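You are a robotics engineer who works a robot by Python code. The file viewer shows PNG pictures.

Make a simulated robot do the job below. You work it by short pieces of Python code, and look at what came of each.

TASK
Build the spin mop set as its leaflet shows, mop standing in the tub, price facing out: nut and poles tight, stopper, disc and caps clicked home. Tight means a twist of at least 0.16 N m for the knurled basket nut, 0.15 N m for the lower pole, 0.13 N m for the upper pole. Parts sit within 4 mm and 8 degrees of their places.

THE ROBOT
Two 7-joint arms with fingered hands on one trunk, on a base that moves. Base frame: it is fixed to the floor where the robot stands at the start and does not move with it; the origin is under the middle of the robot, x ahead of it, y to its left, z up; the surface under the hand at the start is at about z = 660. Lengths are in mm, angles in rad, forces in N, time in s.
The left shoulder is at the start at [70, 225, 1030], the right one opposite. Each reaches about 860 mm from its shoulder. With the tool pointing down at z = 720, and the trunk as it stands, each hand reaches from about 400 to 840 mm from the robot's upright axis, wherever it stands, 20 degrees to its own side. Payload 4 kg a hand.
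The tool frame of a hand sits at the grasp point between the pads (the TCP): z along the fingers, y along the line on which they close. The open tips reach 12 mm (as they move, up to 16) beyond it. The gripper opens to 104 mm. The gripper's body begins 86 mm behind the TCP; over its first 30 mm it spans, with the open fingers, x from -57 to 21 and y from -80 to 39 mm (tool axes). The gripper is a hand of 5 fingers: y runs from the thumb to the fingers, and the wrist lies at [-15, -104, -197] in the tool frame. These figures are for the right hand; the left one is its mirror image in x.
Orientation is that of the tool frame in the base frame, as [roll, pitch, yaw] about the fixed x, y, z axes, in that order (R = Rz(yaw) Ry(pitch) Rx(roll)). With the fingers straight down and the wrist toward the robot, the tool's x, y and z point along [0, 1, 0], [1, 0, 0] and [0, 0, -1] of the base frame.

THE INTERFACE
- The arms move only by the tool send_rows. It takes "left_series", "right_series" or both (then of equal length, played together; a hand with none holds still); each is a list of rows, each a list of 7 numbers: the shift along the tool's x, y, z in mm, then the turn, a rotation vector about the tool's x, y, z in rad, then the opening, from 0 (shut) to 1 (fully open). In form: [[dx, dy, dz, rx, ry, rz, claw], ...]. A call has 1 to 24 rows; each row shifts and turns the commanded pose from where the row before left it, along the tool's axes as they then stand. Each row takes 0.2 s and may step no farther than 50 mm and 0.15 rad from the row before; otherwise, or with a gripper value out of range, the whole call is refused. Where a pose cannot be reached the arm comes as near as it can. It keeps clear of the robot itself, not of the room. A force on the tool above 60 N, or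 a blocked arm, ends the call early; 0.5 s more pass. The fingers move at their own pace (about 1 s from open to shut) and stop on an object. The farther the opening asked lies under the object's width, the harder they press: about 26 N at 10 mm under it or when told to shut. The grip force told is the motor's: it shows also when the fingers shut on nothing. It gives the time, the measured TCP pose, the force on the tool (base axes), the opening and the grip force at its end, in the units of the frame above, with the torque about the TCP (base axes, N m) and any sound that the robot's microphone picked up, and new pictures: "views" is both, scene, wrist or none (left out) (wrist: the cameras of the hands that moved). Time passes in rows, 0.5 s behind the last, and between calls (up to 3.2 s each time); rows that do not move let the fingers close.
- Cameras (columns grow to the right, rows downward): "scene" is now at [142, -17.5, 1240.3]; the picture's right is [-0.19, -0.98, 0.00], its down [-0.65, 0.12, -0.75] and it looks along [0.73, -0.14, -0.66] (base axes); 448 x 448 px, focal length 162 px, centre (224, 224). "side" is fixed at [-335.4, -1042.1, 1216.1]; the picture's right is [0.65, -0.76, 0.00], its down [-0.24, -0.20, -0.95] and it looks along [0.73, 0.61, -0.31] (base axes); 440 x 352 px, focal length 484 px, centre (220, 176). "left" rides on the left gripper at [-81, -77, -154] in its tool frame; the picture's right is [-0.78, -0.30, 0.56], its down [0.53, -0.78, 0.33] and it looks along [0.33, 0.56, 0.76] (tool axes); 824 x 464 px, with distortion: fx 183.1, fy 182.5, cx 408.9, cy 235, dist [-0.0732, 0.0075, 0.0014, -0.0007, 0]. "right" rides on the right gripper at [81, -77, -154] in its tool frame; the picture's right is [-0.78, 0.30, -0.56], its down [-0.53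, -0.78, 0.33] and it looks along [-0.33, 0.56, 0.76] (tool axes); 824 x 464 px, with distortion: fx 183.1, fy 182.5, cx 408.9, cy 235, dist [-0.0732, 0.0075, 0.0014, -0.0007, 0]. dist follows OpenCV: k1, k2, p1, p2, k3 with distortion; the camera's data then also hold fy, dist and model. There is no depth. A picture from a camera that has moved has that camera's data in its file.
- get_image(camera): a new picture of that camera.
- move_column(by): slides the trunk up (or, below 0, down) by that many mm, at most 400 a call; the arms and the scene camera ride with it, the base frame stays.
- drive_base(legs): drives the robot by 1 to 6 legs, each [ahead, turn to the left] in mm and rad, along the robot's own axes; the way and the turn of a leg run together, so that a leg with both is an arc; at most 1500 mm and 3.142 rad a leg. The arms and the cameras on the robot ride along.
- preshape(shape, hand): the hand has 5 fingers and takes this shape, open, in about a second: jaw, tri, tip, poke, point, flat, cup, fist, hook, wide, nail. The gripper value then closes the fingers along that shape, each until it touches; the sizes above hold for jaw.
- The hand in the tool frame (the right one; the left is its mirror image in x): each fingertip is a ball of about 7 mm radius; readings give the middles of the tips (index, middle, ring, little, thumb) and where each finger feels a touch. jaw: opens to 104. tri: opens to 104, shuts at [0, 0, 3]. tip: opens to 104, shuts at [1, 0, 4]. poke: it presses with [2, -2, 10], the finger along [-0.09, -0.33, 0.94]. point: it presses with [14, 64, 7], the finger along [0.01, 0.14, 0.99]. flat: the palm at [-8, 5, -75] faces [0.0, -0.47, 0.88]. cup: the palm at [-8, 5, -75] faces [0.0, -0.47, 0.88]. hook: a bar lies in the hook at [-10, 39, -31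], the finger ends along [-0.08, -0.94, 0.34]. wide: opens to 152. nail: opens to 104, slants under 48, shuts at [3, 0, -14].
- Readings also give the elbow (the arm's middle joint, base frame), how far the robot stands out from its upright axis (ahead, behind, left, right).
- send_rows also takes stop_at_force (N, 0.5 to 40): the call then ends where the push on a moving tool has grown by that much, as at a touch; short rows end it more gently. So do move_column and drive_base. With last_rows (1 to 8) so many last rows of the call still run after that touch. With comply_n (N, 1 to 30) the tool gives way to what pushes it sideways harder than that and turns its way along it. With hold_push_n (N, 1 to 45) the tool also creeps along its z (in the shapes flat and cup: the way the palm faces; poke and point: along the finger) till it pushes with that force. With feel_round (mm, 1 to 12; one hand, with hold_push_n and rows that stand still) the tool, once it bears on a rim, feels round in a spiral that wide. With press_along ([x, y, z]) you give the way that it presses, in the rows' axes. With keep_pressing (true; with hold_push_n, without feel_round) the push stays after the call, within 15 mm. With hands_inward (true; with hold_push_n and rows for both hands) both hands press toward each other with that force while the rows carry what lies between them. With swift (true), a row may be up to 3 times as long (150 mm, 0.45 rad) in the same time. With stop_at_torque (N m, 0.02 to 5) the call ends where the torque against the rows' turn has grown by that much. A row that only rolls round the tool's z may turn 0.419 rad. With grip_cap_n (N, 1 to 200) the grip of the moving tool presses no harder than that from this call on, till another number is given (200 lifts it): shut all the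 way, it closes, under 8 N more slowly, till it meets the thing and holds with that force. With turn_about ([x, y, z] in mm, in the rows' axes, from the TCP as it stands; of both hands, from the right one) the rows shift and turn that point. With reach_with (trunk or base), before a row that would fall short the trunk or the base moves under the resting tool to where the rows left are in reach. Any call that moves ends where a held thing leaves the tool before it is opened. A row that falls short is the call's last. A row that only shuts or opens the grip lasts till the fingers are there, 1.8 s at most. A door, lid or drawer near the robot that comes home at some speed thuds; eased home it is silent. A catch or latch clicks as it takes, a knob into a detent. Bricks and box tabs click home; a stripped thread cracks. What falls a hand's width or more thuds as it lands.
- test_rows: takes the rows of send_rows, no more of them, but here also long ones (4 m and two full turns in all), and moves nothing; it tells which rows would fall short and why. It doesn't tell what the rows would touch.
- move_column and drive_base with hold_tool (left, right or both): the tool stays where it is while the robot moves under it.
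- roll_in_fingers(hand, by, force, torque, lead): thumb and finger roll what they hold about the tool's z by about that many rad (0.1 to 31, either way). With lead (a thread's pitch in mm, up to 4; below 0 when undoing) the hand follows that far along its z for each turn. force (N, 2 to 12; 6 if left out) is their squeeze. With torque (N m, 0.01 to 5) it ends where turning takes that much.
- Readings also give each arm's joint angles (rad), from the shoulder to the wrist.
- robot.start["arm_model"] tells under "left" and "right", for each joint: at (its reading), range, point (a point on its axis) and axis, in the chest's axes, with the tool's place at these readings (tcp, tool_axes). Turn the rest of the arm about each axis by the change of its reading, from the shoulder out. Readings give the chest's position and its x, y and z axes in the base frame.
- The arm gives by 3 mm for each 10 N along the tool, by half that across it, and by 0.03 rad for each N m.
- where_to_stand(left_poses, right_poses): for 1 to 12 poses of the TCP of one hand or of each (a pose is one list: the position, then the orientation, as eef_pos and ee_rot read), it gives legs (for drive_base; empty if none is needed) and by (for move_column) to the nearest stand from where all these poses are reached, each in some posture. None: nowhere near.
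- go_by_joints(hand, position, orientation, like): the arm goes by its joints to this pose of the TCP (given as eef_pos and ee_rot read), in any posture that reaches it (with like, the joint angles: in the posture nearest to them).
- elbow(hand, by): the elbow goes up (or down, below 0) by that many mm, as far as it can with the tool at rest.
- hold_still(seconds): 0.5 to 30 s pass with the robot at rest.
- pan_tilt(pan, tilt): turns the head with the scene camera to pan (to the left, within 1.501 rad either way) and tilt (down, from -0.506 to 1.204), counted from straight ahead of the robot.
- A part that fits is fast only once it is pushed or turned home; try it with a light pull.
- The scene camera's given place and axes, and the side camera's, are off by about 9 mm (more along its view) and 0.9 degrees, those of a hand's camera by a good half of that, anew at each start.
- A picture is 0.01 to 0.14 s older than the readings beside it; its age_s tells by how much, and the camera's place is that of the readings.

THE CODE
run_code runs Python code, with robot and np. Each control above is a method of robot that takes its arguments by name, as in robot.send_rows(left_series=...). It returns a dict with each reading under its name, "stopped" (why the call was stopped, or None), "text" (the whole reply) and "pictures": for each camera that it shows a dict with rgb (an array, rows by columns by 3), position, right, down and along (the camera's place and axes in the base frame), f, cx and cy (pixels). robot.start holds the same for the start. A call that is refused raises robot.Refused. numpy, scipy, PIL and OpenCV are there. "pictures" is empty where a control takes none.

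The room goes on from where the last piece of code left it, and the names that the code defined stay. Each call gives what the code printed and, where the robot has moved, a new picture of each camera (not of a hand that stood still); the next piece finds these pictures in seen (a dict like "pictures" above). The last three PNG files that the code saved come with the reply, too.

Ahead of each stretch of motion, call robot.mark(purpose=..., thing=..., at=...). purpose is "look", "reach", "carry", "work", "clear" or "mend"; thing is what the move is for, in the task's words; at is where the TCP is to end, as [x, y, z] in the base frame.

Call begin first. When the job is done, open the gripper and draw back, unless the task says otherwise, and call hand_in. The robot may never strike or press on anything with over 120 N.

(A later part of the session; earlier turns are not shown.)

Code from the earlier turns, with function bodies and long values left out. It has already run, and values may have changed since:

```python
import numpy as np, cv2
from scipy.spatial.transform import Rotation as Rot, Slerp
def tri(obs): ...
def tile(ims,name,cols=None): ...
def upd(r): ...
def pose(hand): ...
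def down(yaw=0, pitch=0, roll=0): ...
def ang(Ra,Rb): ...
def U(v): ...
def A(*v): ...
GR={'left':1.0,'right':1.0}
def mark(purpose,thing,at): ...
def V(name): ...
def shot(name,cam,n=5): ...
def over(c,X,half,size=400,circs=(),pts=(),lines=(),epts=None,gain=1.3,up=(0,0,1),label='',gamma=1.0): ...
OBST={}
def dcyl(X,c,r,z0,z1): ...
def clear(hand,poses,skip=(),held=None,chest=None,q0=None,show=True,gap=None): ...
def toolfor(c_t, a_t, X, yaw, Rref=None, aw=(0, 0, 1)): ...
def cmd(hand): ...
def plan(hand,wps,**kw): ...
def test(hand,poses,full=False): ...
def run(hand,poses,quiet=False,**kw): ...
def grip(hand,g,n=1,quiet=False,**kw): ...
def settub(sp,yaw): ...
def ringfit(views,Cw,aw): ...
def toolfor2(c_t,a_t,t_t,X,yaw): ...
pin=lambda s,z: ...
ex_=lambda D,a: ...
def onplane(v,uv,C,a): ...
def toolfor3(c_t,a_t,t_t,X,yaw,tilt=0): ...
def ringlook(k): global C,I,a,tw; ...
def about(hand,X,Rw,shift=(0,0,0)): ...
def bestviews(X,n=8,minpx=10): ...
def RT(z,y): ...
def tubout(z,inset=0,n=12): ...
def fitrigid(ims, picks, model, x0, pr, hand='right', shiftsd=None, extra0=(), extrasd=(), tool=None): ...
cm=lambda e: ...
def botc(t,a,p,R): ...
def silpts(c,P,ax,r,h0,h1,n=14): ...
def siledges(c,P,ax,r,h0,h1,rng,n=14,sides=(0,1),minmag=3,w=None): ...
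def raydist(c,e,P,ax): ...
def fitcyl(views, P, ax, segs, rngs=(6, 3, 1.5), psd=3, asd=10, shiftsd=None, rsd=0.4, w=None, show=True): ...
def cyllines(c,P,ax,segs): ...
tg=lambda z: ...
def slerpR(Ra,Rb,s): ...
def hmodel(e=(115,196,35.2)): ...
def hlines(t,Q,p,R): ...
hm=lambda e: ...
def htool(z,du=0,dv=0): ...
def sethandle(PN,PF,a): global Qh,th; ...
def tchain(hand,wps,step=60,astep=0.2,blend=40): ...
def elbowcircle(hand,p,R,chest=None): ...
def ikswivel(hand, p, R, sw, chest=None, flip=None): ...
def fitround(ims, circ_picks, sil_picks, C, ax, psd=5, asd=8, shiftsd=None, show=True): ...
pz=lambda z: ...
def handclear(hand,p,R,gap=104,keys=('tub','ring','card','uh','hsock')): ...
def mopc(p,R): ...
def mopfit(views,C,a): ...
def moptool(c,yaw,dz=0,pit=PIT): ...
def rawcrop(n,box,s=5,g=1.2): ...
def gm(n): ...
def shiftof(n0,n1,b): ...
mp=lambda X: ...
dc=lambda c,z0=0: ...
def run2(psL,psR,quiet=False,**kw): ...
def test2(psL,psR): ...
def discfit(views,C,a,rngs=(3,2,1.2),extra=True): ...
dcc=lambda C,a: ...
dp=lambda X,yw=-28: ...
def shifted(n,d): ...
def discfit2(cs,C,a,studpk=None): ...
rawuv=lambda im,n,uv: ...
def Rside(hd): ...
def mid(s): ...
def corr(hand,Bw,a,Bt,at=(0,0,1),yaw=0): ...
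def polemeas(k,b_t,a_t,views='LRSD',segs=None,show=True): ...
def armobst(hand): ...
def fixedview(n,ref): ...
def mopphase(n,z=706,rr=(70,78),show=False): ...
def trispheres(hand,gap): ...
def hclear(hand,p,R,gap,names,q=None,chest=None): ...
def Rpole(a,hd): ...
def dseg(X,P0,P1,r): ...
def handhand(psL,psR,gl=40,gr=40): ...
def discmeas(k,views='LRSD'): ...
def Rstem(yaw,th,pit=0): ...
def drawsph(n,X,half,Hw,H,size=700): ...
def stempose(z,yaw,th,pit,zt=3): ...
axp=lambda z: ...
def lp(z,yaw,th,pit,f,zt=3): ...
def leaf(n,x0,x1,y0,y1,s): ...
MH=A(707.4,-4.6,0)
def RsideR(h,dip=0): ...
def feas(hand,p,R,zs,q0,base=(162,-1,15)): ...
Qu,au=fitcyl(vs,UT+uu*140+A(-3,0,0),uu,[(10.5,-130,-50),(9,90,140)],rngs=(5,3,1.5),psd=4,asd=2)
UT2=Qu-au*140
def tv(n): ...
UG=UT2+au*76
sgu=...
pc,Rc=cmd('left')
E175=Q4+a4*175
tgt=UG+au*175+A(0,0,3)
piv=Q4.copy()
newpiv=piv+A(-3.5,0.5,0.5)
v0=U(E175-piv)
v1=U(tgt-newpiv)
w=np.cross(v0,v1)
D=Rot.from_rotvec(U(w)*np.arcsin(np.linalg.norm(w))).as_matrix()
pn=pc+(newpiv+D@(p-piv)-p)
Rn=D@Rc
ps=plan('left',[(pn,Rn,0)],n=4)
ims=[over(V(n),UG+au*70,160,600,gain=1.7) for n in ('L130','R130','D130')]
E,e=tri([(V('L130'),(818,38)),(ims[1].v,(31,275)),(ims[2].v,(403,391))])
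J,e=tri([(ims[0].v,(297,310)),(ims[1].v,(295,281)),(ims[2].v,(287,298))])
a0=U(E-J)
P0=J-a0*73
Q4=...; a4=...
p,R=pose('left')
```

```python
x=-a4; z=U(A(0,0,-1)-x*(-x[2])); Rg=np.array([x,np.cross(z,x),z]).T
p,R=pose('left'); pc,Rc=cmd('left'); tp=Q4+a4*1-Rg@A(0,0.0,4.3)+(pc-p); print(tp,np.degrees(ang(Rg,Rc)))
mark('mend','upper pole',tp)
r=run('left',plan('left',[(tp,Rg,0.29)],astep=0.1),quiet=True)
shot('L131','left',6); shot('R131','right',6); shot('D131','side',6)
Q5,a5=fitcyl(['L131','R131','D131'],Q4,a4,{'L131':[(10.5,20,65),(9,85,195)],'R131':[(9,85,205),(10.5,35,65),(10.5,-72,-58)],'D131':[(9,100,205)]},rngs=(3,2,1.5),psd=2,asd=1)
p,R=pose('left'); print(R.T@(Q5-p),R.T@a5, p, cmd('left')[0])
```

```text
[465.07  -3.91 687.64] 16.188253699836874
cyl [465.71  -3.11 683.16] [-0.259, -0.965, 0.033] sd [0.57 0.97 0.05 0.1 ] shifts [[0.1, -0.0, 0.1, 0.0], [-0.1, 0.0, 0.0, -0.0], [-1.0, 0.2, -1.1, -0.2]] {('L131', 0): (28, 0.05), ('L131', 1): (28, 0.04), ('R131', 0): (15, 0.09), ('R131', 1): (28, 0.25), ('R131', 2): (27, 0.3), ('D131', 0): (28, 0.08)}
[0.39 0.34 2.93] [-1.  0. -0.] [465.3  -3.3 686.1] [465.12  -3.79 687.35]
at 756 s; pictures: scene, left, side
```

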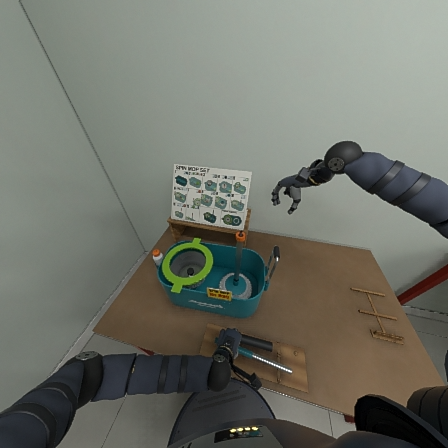

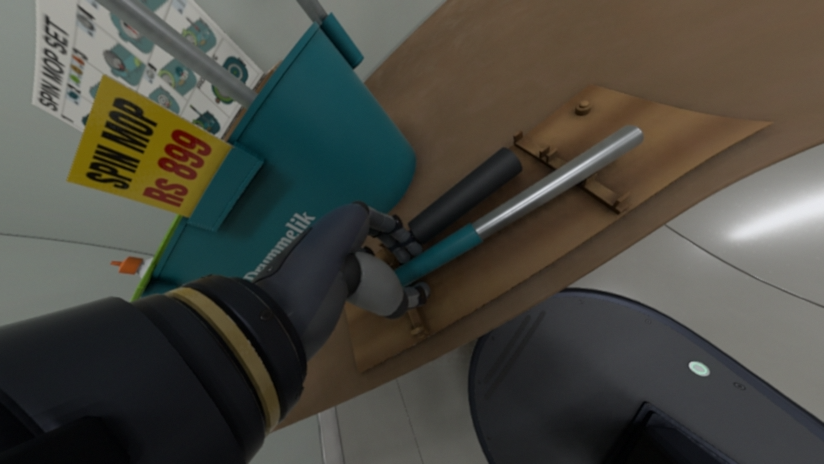

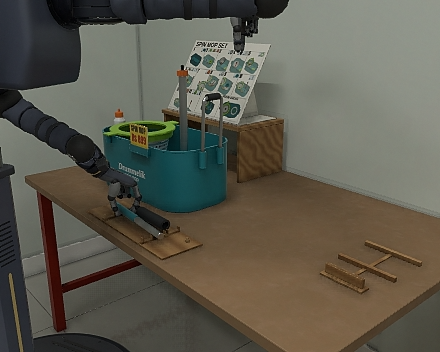

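```python
pc,Rc=cmd('left')
r=run('left',[(pc+A(0,0,1.0),Rc,0.24),(pc+A(0,0,1.0),Rc,0)],grip_cap_n=8,quiet=True)
r=grip('left',0,2); print(r['left_fingertips'])
```

```text
| left joints allow a turn about the tool's z of: [1.396, -1.222]
left p [466.1, -3.3, 687.6] z [-0.006, -0.031, -1.0] yaw -15.3 F [2.0, -1.0, 0.0] T [-0.02, 0.02, 0.01] gap 17.3 gf 7.6
    q [0.595, 0.234, -1.836, 1.665, -0.131, -1.115, 1.443] t 758.3 chest z 1253.7 mean force [2.43, -1.16, 0.27] touch [[-7.7, 10.4, 3.6], [8.5, 10.9, 3.6], None, None, [0.8, -9.3, 3.2]]
    cmd [465.32  -3.63 688.16]
[[-8.9, 15.8, 3.9], [9.6, 15.8, 3.6], [24.9, -6.2, -63.7], [35.9, -6.8, -68.8], [-0.2, -16.2, 3.5]]
at 758 s; pictures: scene, left, side
```

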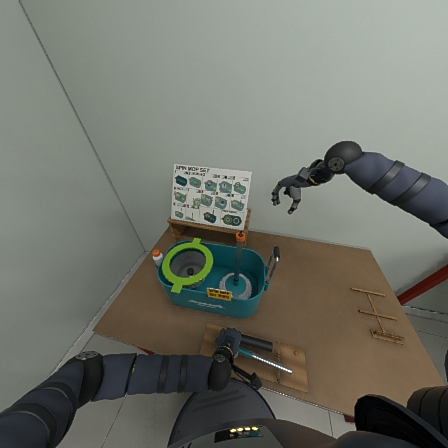

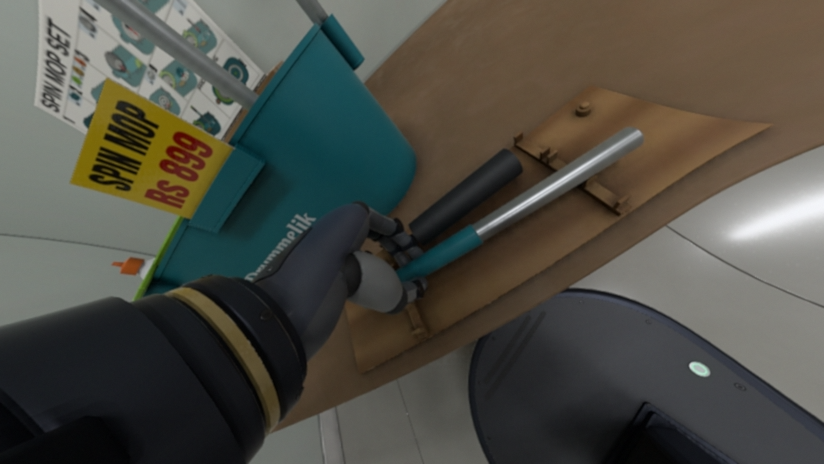

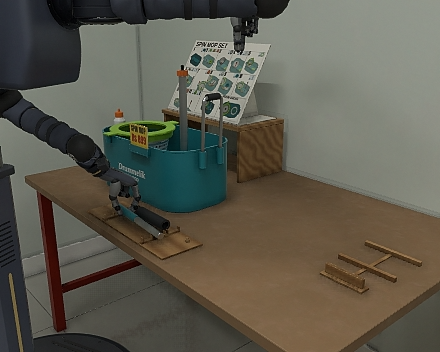

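```python
pc,Rc=cmd('left')
r=grip('left',0,2,grip_cap_n=20)
mark('carry','upper pole',pc+A(0,0,45))
if r['left_finger_gap']>10 and r['left_touch'][4] is not None and r['left_touch'][4][2]>-3:
    r=run('left',[(pc+A(0.3,0,z),Rc,0) for z in (6,20,36,45)]); print(r['left_fingertips'])
    shot('L132','left',6); shot('R132','right',6); shot('D132','side',6)
    p,R=pose('left')
    Q5,a5=fitcyl(['L132','R132','D132'],p+R@A(0,0.3,3.6),-R[:,0],{'L132':[(10,20,65),(9,85,195)],'R132':[(9,85,205),(10,35,65),(10,-72,-58)],'D132':[(9,100,205)]},rngs=(7,4,2,1.5),psd=3,asd=4)
    print(R.T@(Q5-p),R.T@a5)
    tile([over(V(n),Q5+a5*70,160,600,gain=1.7,lines=cyllines(V(n),Q5-a5*76,a5,sgu)) for n in ('L132','R132','D132')],'a.png')
```

```text
| left joints allow a turn about the tool's z of: [1.396, -1.222]
left p [465.8, -3.1, 687.4] z [-0.006, -0.031, -1.0] yaw -15.3 F [1.1, -0.9, 0.7] T [0.0, 0.0, 0.02] gap 16.3 gf 20.0
    q [0.593, 0.234, -1.836, 1.665, -0.131, -1.115, 1.443] t 759.0 chest z 1253.7 mean force [2.44, -0.64, -0.15] touch [[-9.1, 10.7, 4.0], [9.3, 11.2, 4.2], None, None, [0.3, -10.5, 3.4]]
    cmd [465.4   -3.54 688.03]
  | left joints allow a turn about the tool's z of: [1.396, -1.222]
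left p [464.9, -1.6, 733.6] z [-0.007, -0.029, -1.0] yaw -15.2 F [-1.1, 0.1, -0.6] T [0.04, -0.03, 0.01] gap 16.0 gf 20.5
    q [0.648, 0.26, -1.819, 1.822, -0.068, -1.232, 1.405] t 760.3 chest z 1252.8 touch [[-8.5, 10.7, 5.2], [8.7, 10.8, 3.6], None, None, [0.2, -10.2, 2.8]]
    cmd [465.51  -3.31 733.22]
[[-8.1, 14.6, 3.7], [9.0, 14.7, 4.2], [25.4, -3.8, -65.0], [37.3, -5.5, -69.8], [0.4, -14.7, 2.0]]
cyl [463.8   -1.51 726.98] [-0.237, -0.972, 0.006] sd [0.58 1.05 0.04 0.14] shifts [[-0.2, 0.1, -0.0, 0.1], [0.1, -0.0, -0.0, -0.0], [-0.4, 0.1, -0.4, -0.1]] {('L132', 0): (28, 0.46), ('L132', 1): (9, 0.31), ('R132', 0): (22, 0.11), ('R132', 1): (28, 0.13), ('R132', 2): (24, 0.09), ('D132', 0): (19, 0.44)}
[-0.   -1.09  6.63] [-1.    0.03  0.02]
at 760 s; pictures: scene, left, side, a.png
```

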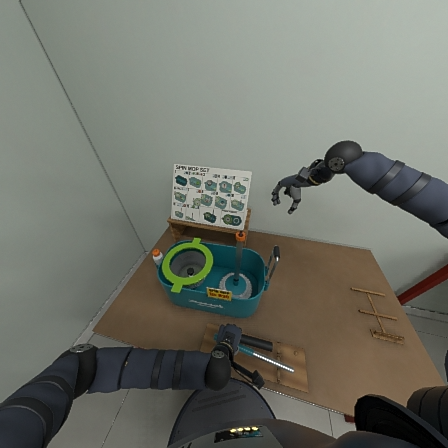

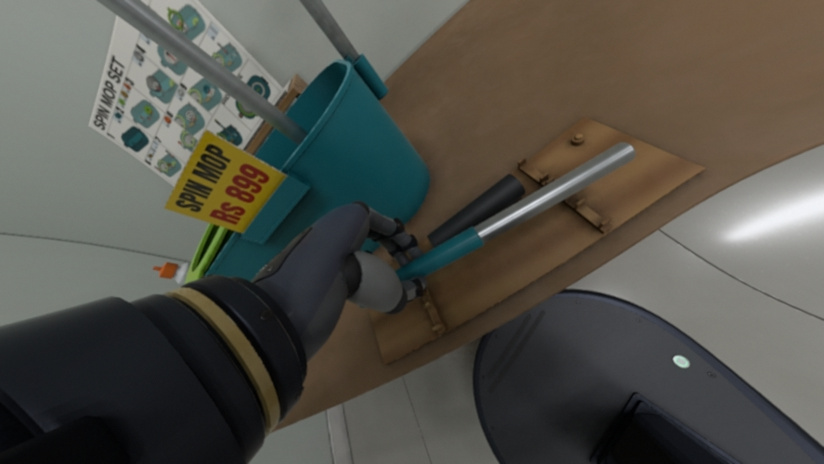

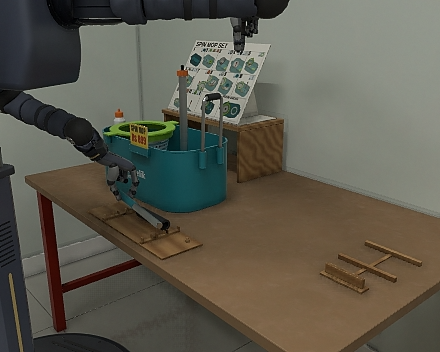

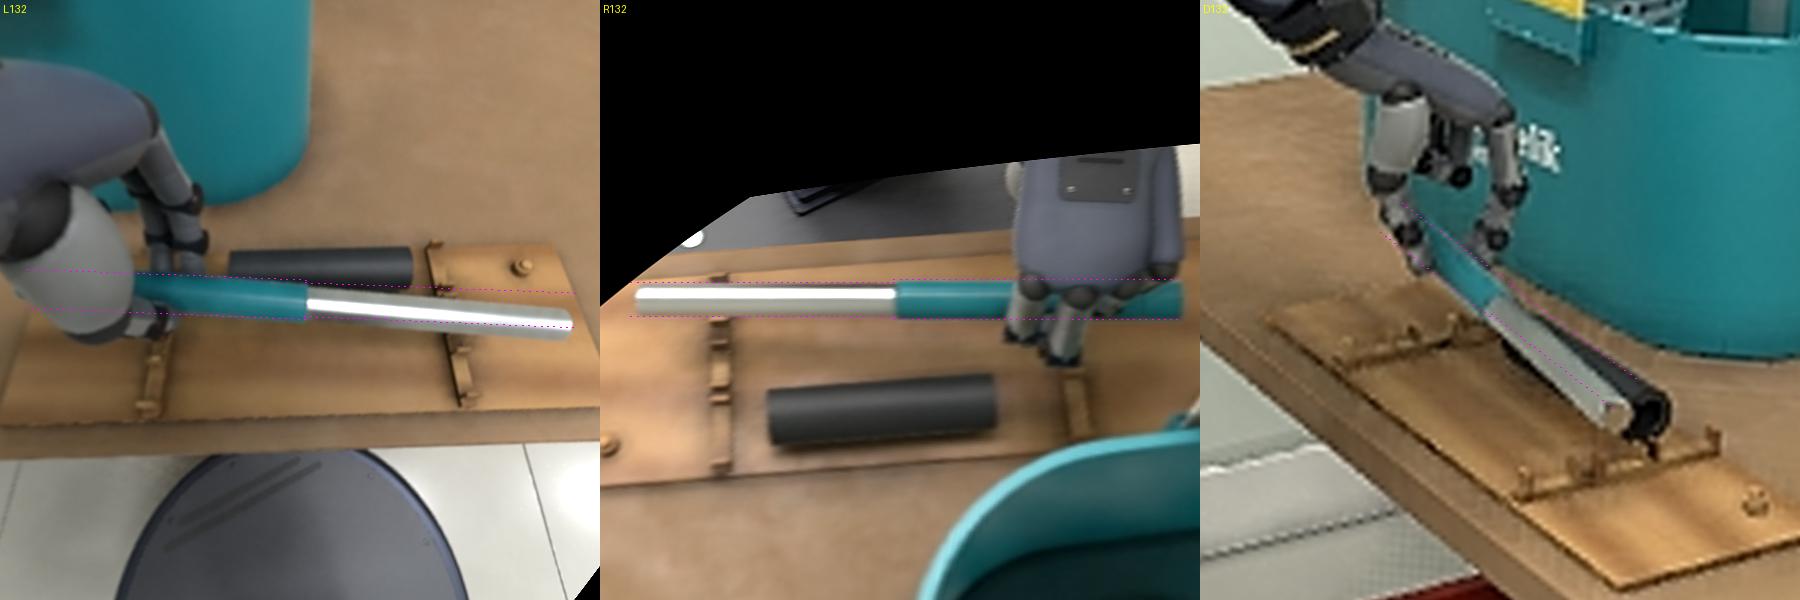

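```python
pc,Rc=cmd('left'); Rs=Rside(-96)
a_t=U(A(-1,0.01,0.06)); b_t=A(0,0.3,4.5)-a_t*78
tp,Rf=toolfor(b_t,a_t,MH+A(0,0,1092),0,Rref=Rs); print(tp)
mid=lambda s: slerpR(Rc,Rf,s)
wps=[(A(468,5,830),mid(0.33)),(A(510,30,1010),mid(0.8)),(A(610,25,1185),Rf),(tp+A(-8,2,16),Rf),(tp,Rf)]
ps=plan('left',[(a_,b_,0) for a_,b_ in wps],step=38,astep=0.12,blend=45)
heldU=np.array([[*(b_t+a_t*s),10.5] for s in np.linspace(10,285,20)])
OBST['rarm']=armobst('right')
clear('left',ps,held=heldU,gap=20,skip=('poles','table')); t=test('left',ps); print(t)
if t.startswith('every'):
    mark('carry','upper pole',tp)
    r=run('left',ps); print(r['left_fingertips'])
    for ch,cam in (('L','left'),('R','right'),('S','scene'),('D','side')): shot(ch+'133',cam,6)
    p,R=pose('left'); B=p+R@b_t; ax=R@a_t
    sgu=[(10.2,0,151),(9,151,290)]
    tile([over(V(n),B+ax*110,190,600,lines=cyllines(V(n),B,ax,sgu),gain=1.5) for n in ('L133','R133','S133','D133')],'a.png',2)
```

```text
[ 707.57   -0.1  1169.73]
n 20 ikerr 0.0 margin 0.34 qend [ 1.35  0.46 -1.61  1.63  0.8   0.21  2.16] | held-lpole 12@19#0, hand-card 30@8#27, hand-lpole 39@19#24, hand-tub 54@5#27
every row is in reach
  | left joints allow a turn about the tool's z of: [1.92, -0.698]
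left p [709.6, 4.7, 1167.5] z [-0.103, -0.992, 0.067] yaw -5.9 F [0.1, 0.5, 0.3] T [0.0, -0.01, 0.02] gap 15.9 gf 19.7
    q [1.34, 0.471, -1.609, 1.62, 0.777, 0.227, 2.178] t 764.7 chest z 1254.2 touch [[-7.6, 9.6, 4.0], [7.6, 11.3, 3.9], None, None, [0.7, -10.1, 2.7]]
    cmd [ 707.95    0.99 1169.47]
[[-8.1, 14.6, 3.7], [7.9, 15.3, 4.3], [25.4, -3.8, -65.0], [37.3, -5.5, -69.8], [0.7, -15.6, 2.0]]
at 765 s; pictures: scene, left, side, a.png
```

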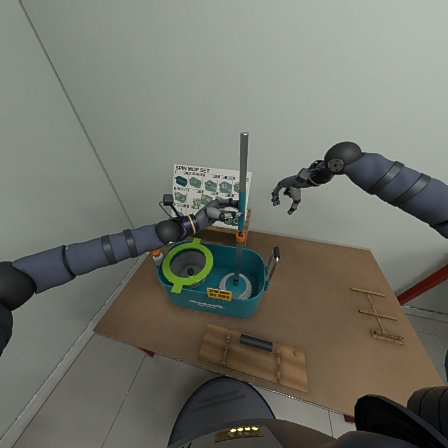

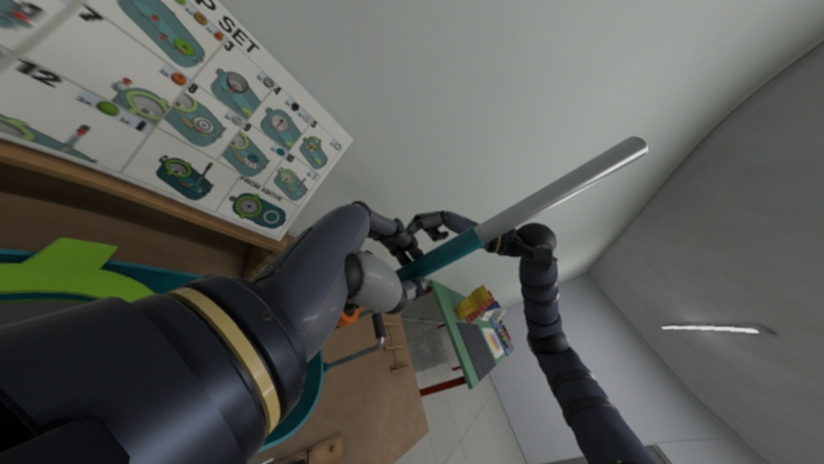

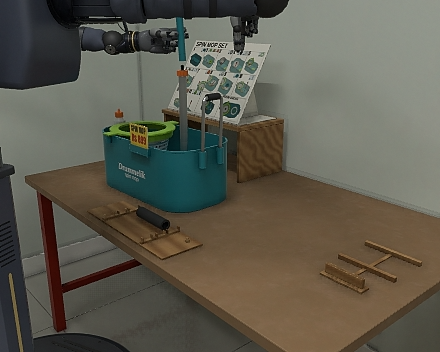

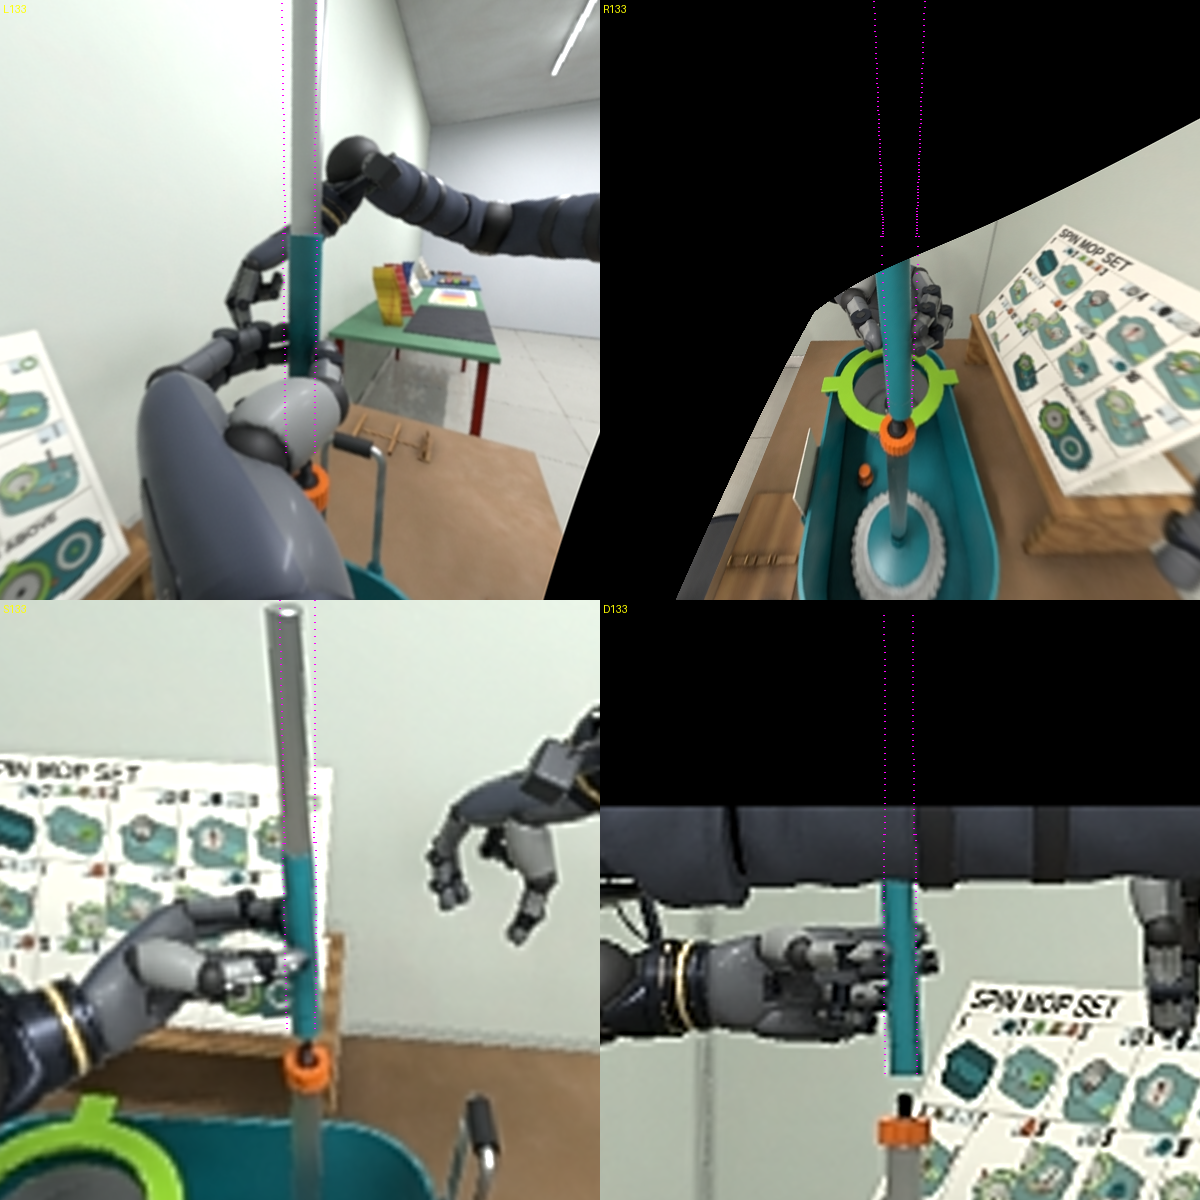

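```python
def both(k,P,ax,up=None,show=True):
    k=str(k)
    SU={'L':[(10.2,35,68),(9,85,200)],'R':[(10.2,-70,10)],'S':[(10.2,-70,-25),(10.2,25,68),(9,85,200)],'D':[(10.2,-72,-35)]} if up is None else up
    Qu,au_=fitcyl([c+k for c in SU],P,ax,{c+k:SU[c] for c in SU},rngs=(5,3,1.5),psd=3,asd=3,show=show)
    SL={'R':[(12,-220,-40)],'S':[(12,-200,-40)],'D':[(12,-180,-12)]}
    Ql,al_=fitcyl([c+k for c in SL],MH+A(0,0,1048),A(0,0,1),{c+k:SL[c] for c in SL},rngs=(3,2,1.5),psd=3,asd=1,show=show)
    return Qu,au_,Ql,al_
Qu,au_,Ql,al_=both(133,B+ax*78,U(A(-0.02,0.045,1)))
Bu=Qu-au_*78; print('foot',Bu,'stud',Ql+al_*30)
print(R.T@(Qu-p),R.T@au_)
cs=[(*Bu,10.2,au_),(*(Ql+al_*30),4.2),(*(Ql+al_*14),16.8)]
tile([over(V(n),MH+A(0,0,1085),35,600,circs=cs,lines=cyllines(V(n),Bu,au_,sgu),gain=1.7,gamma=0.8) for n in ('R133','S133','D133')]+[over(V('L133'),Bu+au_*220,90,600,circs=[(*(Bu+au_*151),10.2,au_),(*(Bu+au_*290),9,au_)],gain=1.3)],'a.png',2)
```

```text
cyl [ 707.12   -1.11 1167.82] [-0.027, 0.044, 0.999] sd [0.65 1.21 0.09 0.1 ] shifts [[0.1, 0.0, 0.0, -0.3], [-0.3, -0.1, -0.0, 0.3], [0.0, 0.6, -0.0, -0.3], [0.6, -0.6, 0.0, -0.0]] {('L133', 0): (27, 0.05), ('L133', 1): (21, 0.06), ('R133', 0): (27, 0.23), ('S133', 0): (28, 0.21), ('S133', 1): (27, 0.19), ('S133', 2): (28, 0.15), ('D133', 0): (28, 0.19)}
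cyl [ 706.59   -4.67 1048.  ] [0.003, 0.003, 1.0] sd [0.71 1.71 0.11 0.3 ] shifts [[-0.1, 0.1, 0.0, -0.3], [-0.3, 0.1, 0.0, 0.2], [0.9, -0.9, -0.0, 0.0]] {('R133', 0): (26, 0.23), ('S133', 0): (28, 0.17), ('D133', 0): (26, 0.22)}
foot [ 709.24   -4.5  1089.92] stud [ 706.69   -4.6  1078.  ]
[ 0.07 -1.87  6.04] [-1.   -0.02  0.03]
at 765 s; pictures: a.png
```

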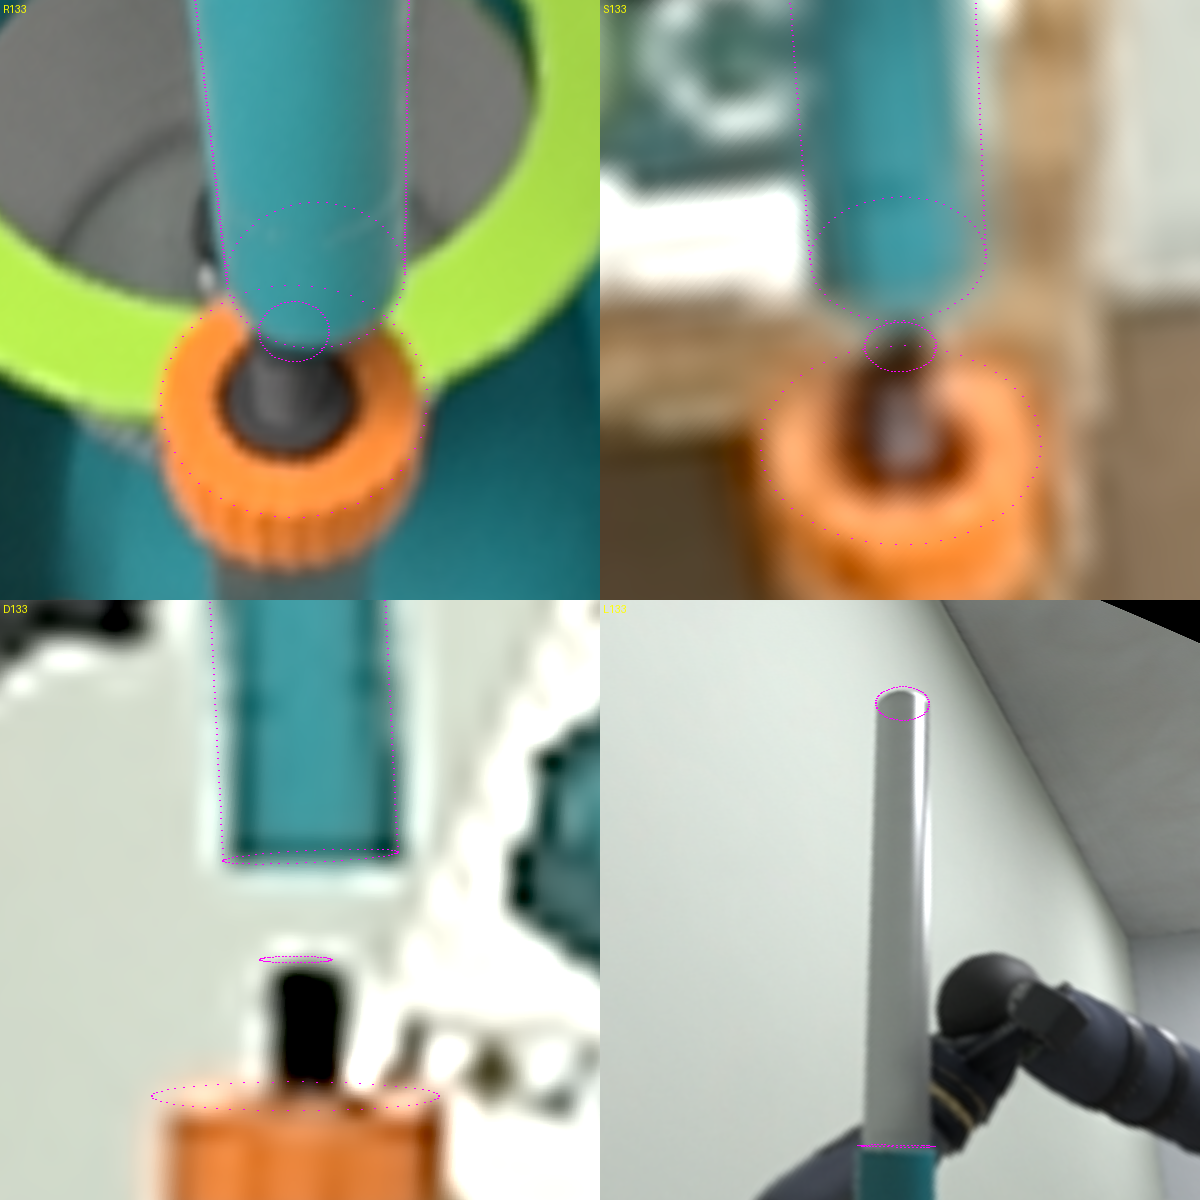

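```python
pn,Rn=corr('left',Bu,au_,Bu+A(-2.6,-0.7,-8.5))
b_t=R.T@(Bu-p); a_t=R.T@au_
ps=plan('left',[(pn,Rn,0)],n=4); print(test('left',ps))
mark('carry','upper pole',pn)
r=run('left',ps)
for ch,cam in (('L','left'),('R','right'),('S','scene'),('D','side')): shot(ch+'134',cam,8)
p,R=pose('left')
Qu,au_,Ql,al_=both(134,p+R@(b_t+a_t*78),R@a_t)
Bu=Qu-au_*78; print('foot',Bu,'stud',Ql+al_*30)
cs=[(*Bu,10.2,au_),(*(Ql+al_*30),4.2),(*(Ql+al_*14),16.8)]
tile([over(V(n),MH+A(0,0,1078),30,600,gain=1.7,gamma=0.8) for n in ('R134','S134','D134')],'a.png',3)
```

```text
every row is in reach
  | left joints allow a turn about the tool's z of: [1.92, -0.698]
left p [707.9, -1.9, 1161.2] z [-0.104, -0.994, 0.022] yaw -6.0 F [0.3, -0.6, -1.5] T [0.01, -0.02, 0.0] gap 15.9 gf 20.4
    q [1.374, 0.463, -1.642, 1.63, 0.782, 0.185, 2.196] t 765.7 chest z 1254.2 touch [[-7.8, 10.7, 4.9], [7.9, 11.5, 5.2], None, None, [0.3, -10.2, 2.8]]
    cmd [ 707.57   -2.68 1161.24]
cyl [ 706.42   -7.58 1161.3 ] [0.012, -0.012, 1.0] sd [0.63 1.18 0.1  0.1 ] shifts [[0.1, 0.0, -0.0, -0.2], [-0.2, 0.0, 0.0, -0.1], [-0.0, 0.7, 0.0, -0.1], [1.1, -1.1, -0.0, 0.1]] {('L134', 0): (28, 0.07), ('L134', 1): (21, 0.08), ('R134', 0): (28, 0.19), ('S134', 0): (28, 0.16), ('S134', 1): (28, 0.1), ('S134', 2): (28, 0.08), ('D134', 0): (28, 0.02)}
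cyl [ 706.85   -4.69 1048.  ] [0.003, 0.003, 1.0] sd [0.71 1.71 0.1  0.31] shifts [[-0.1, 0.1, 0.0, -0.2], [-0.4, -0.1, 0.0, 0.2], [0.7, -0.7, 0.0, 0.0]] {('R134', 0): (27, 0.23), ('S134', 0): (27, 0.23), ('D134', 0): (26, 0.21)}
foot [ 705.46   -6.61 1083.32] stud [ 706.93   -4.6  1078.  ]
at 766 s; pictures: scene, left, side, a.png
```

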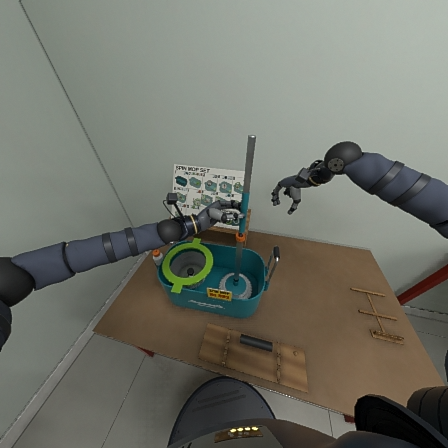

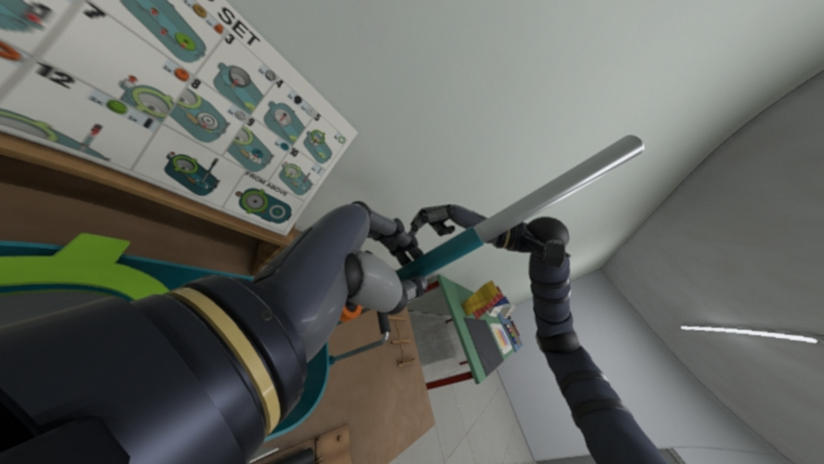

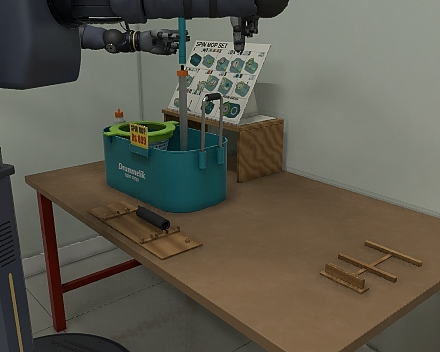

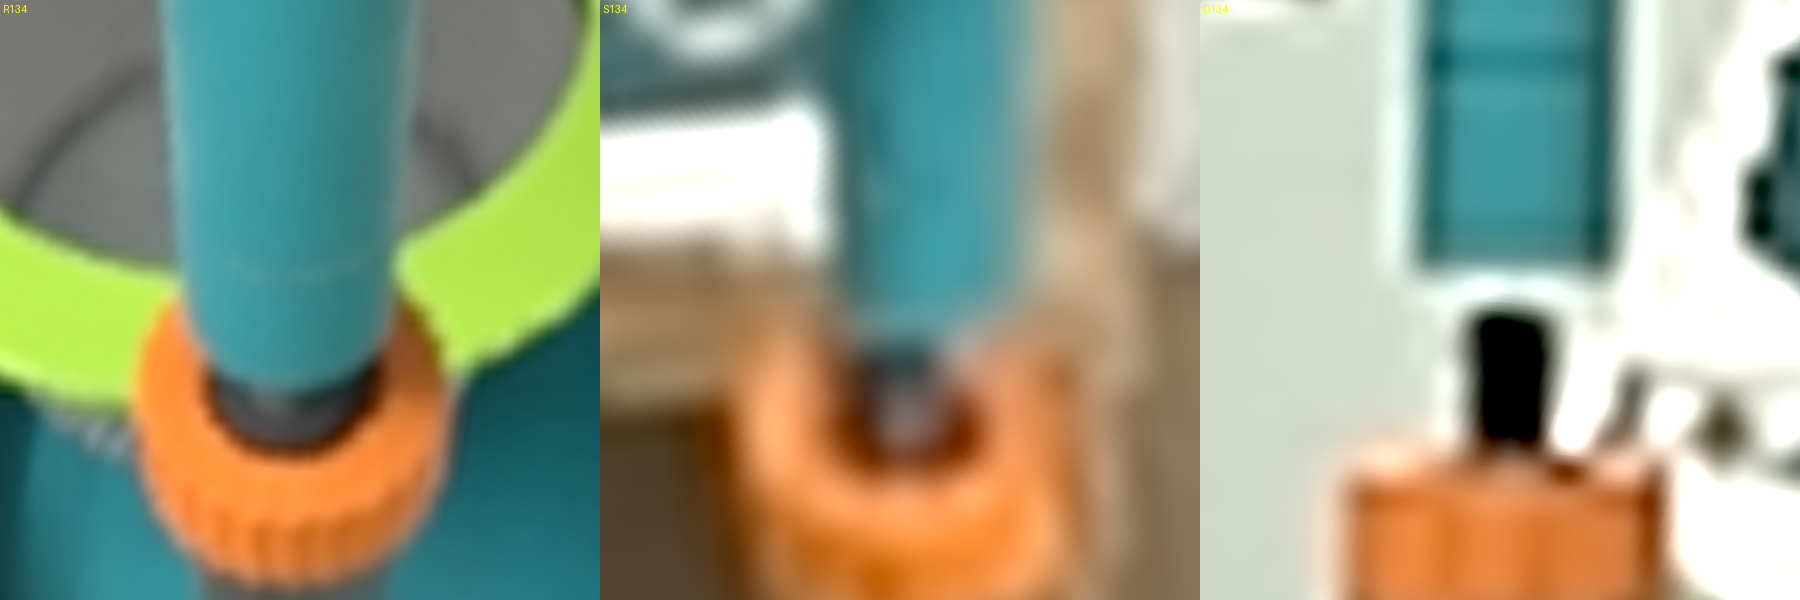

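```python
p0,R0=pose('left')
pn,Rn=corr('left',Bu,au_,Bu+A(1.15,1.9,-1.5),at=U(A(0.004,-0.003,1)))
b_t=R0.T@(Bu-p0); a_t=R0.T@au_
ps=[(pn,Rn,0),(pn-A(0,0,0.8),Rn,0)]+[(pn-A(0,0,0.8+1.5*i),Rn,0) for i in range(1,13)]
mark('carry','upper pole',ps[-1][0])
r=run('left',ps,stop_at_force=2.0); print(pose('left')[0]-p0)
for ch,cam in (('L','left'),('R','right'),('S','scene'),('D','side')): shot(ch+'135',cam,8)
p,R=pose('left')
Qu,au_,Ql,al_=both(135,p+R@(b_t+a_t*78),R@a_t)
Bu=Qu-au_*78; print('foot',Bu,'stud',Ql+al_*30)
tile([over(V(n),MH+A(0,0,1078),30,600,gain=1.7,gamma=0.8) for n in ('R135','S135','D135')],'a.png',3)
```

```text
| left joints allow a turn about the tool's z of: [1.745, -0.698]
  | stopped in row 12 (left hand): the force on the tool changed by as much as was asked; the commanded pose now lies on the row's line, as far along as the tool got
left p [707.5, 0.8, 1146.0] z [-0.104, -0.994, 0.029] yaw -6.0 F [-1.0, 0.7, 0.6] T [-0.01, -0.03, 0.0] gap 15.9 gf 19.8
    q [1.335, 0.461, -1.639, 1.607, 0.768, 0.215, 2.169] t 768.7 chest z 1254.2 touch [[-8.5, 11.8, 4.3], [7.6, 10.4, 5.2], None, None, [-0.6, -9.8, 3.2]]
    cmd [ 707.77    0.35 1146.  ]
[ -0.4   2.7 -15.2]
cyl [ 706.38   -6.25 1146.13] [0.001, -0.003, 1.0] sd [0.64 1.18 0.1  0.1 ] shifts [[-0.1, -0.0, -0.0, -0.1], [-0.0, -0.1, -0.0, 0.1], [0.2, 1.1, 0.0, -0.3], [0.7, -0.8, -0.0, 0.0]] {('L135', 0): (28, 0.05), ('L135', 1): (22, 0.06), ('R135', 0): (28, 0.29), ('S135', 0): (28, 0.1), ('S135', 1): (28, 0.1), ('S135', 2): (28, 0.09), ('D135', 0): (28, 0.01)}
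cyl [ 707.03   -4.7  1048.  ] [0.004, 0.001, 1.0] sd [0.71 1.71 0.12 0.29] shifts [[-0.1, 0.1, 0.0, -0.3], [-0.2, -0.2, 0.0, 0.1], [0.7, -0.8, -0.0, 0.1]] {('R135', 0): (27, 0.21), ('S135', 0): (28, 0.23), ('D135', 0): (26, 0.2)}
foot [ 706.28   -5.98 1068.13] stud [ 707.16   -4.67 1078.  ]
at 769 s; pictures: scene, left, side, a.png
```

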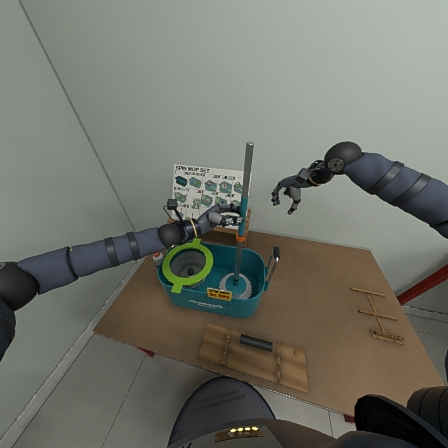

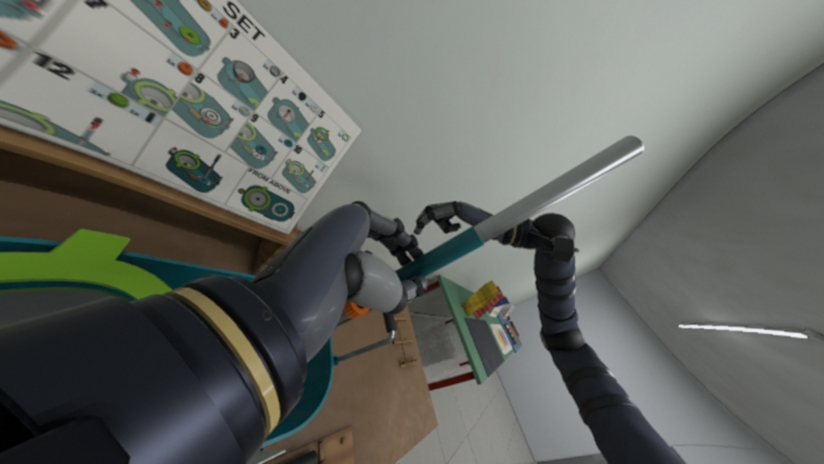

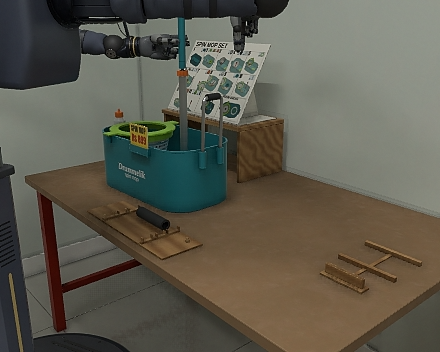

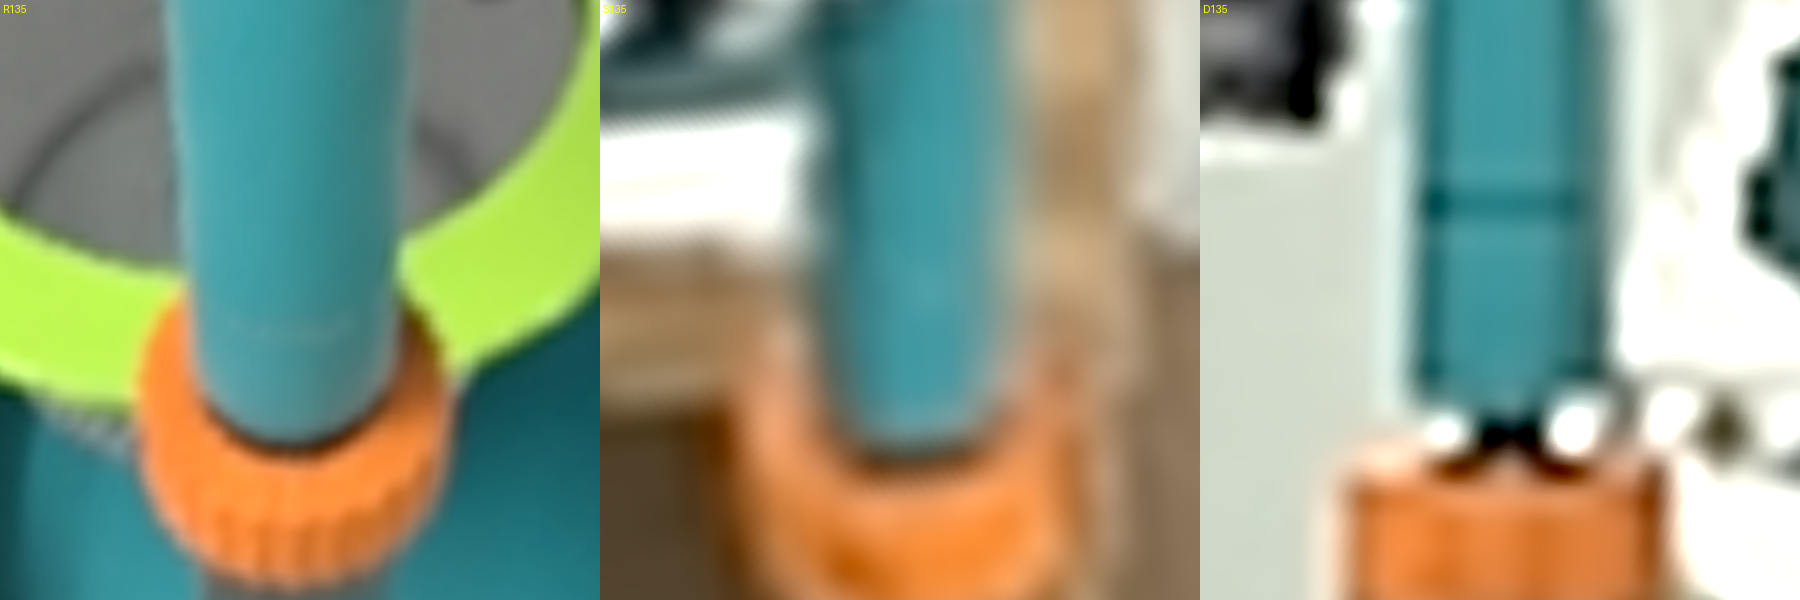

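```python
OBST.pop('rarm',None); OBST['upole']=lambda X: dcyl(X,Qu,10.5,1060,1359); OBST['larm']=armobst('left')
PT=Qu+au_*(290-78-13); Rr=down(80); tp=PT-Rr@A(0.3,0.2,3.6); print(tp)
GR['right']=1.0
ps=plan('right',[(A(785,-135,1300),down(52),0.6),(A(745,-60,1392),down(72),0.45),(tp+A(0,0,42),Rr,0.38),(tp+A(0,0,12),Rr,0.36)],step=38,blend=25)
q=clear('right',ps); t=test('right',ps); print(t)
if t.startswith('every'):
    mark('reach','upper pole',tp)
    r=upd(robot.preshape(shape='tip',hand='right'))
    r=run('right',ps)
    for ch,cam in (('L','left'),('R','right'),('S','scene'),('D','side')): shot(ch+'136',cam,6)
    Qv,av=fitcyl(['L136','R136','S136'],PT,au_,{'L136':[(9,-115,-15)],'R136':[(9,-115,5)],'S136':[(9,-115,-15)]},rngs=(4,2.5,1.5),psd=3,asd=1)
    pr,Rr_=pose('right'); print(Rr_.T@(Qv-pr))
    tile([over(V(n),PT+A(0,0,10),50,600,gain=1.6,gamma=0.8,circs=[(*(Qv+av*13),9)],lines=cyllines(V(n),Qv,av,[(9,-100,13)])) for n in ('L136','R136','S136')],'a.png',3)
```

```text
[ 706.89   -7.19 1348.73]
n 11 ikerr 0.0 margin 0.30 qend [ 1.93  0.66 -1.13  1.36  1.94 -1.64 -0.23] | hand-upole 7@10#0
every row is in reach
  | right joints allow a turn about the tool's z of: [2.793, -0.873]
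right p [704.7, -6.9, 1361.8] z [0.005, 0.005, -1.0] yaw 80.2 F [-0.1, -0.5, 0.0] T [0.01, 0.01, 0.0] gap 37.3 gf 0.2
    q [1.918, 0.658, -1.11, 1.372, 1.932, -1.641, -0.22] t 772.5 chest z 1253.4
    cmd [ 706.45   -7.28 1360.87]
cyl [ 706.95   -6.15 1345.13] [0.003, -0.002, 1.0] sd [0.64 0.77 0.16 0.18] shifts [[0.0, -0.0, -0.0, -0.2], [-0.0, -0.0, 0.0, 0.0], [0.3, 1.0, 0.0, -0.4]] {('L136', 0): (26, 0.08), ('R136', 0): (24, 0.14), ('S136', 0): (28, 0.14)}
[-2.02  1.03 16.68]
at 773 s; pictures: scene, right, side, a.png
```

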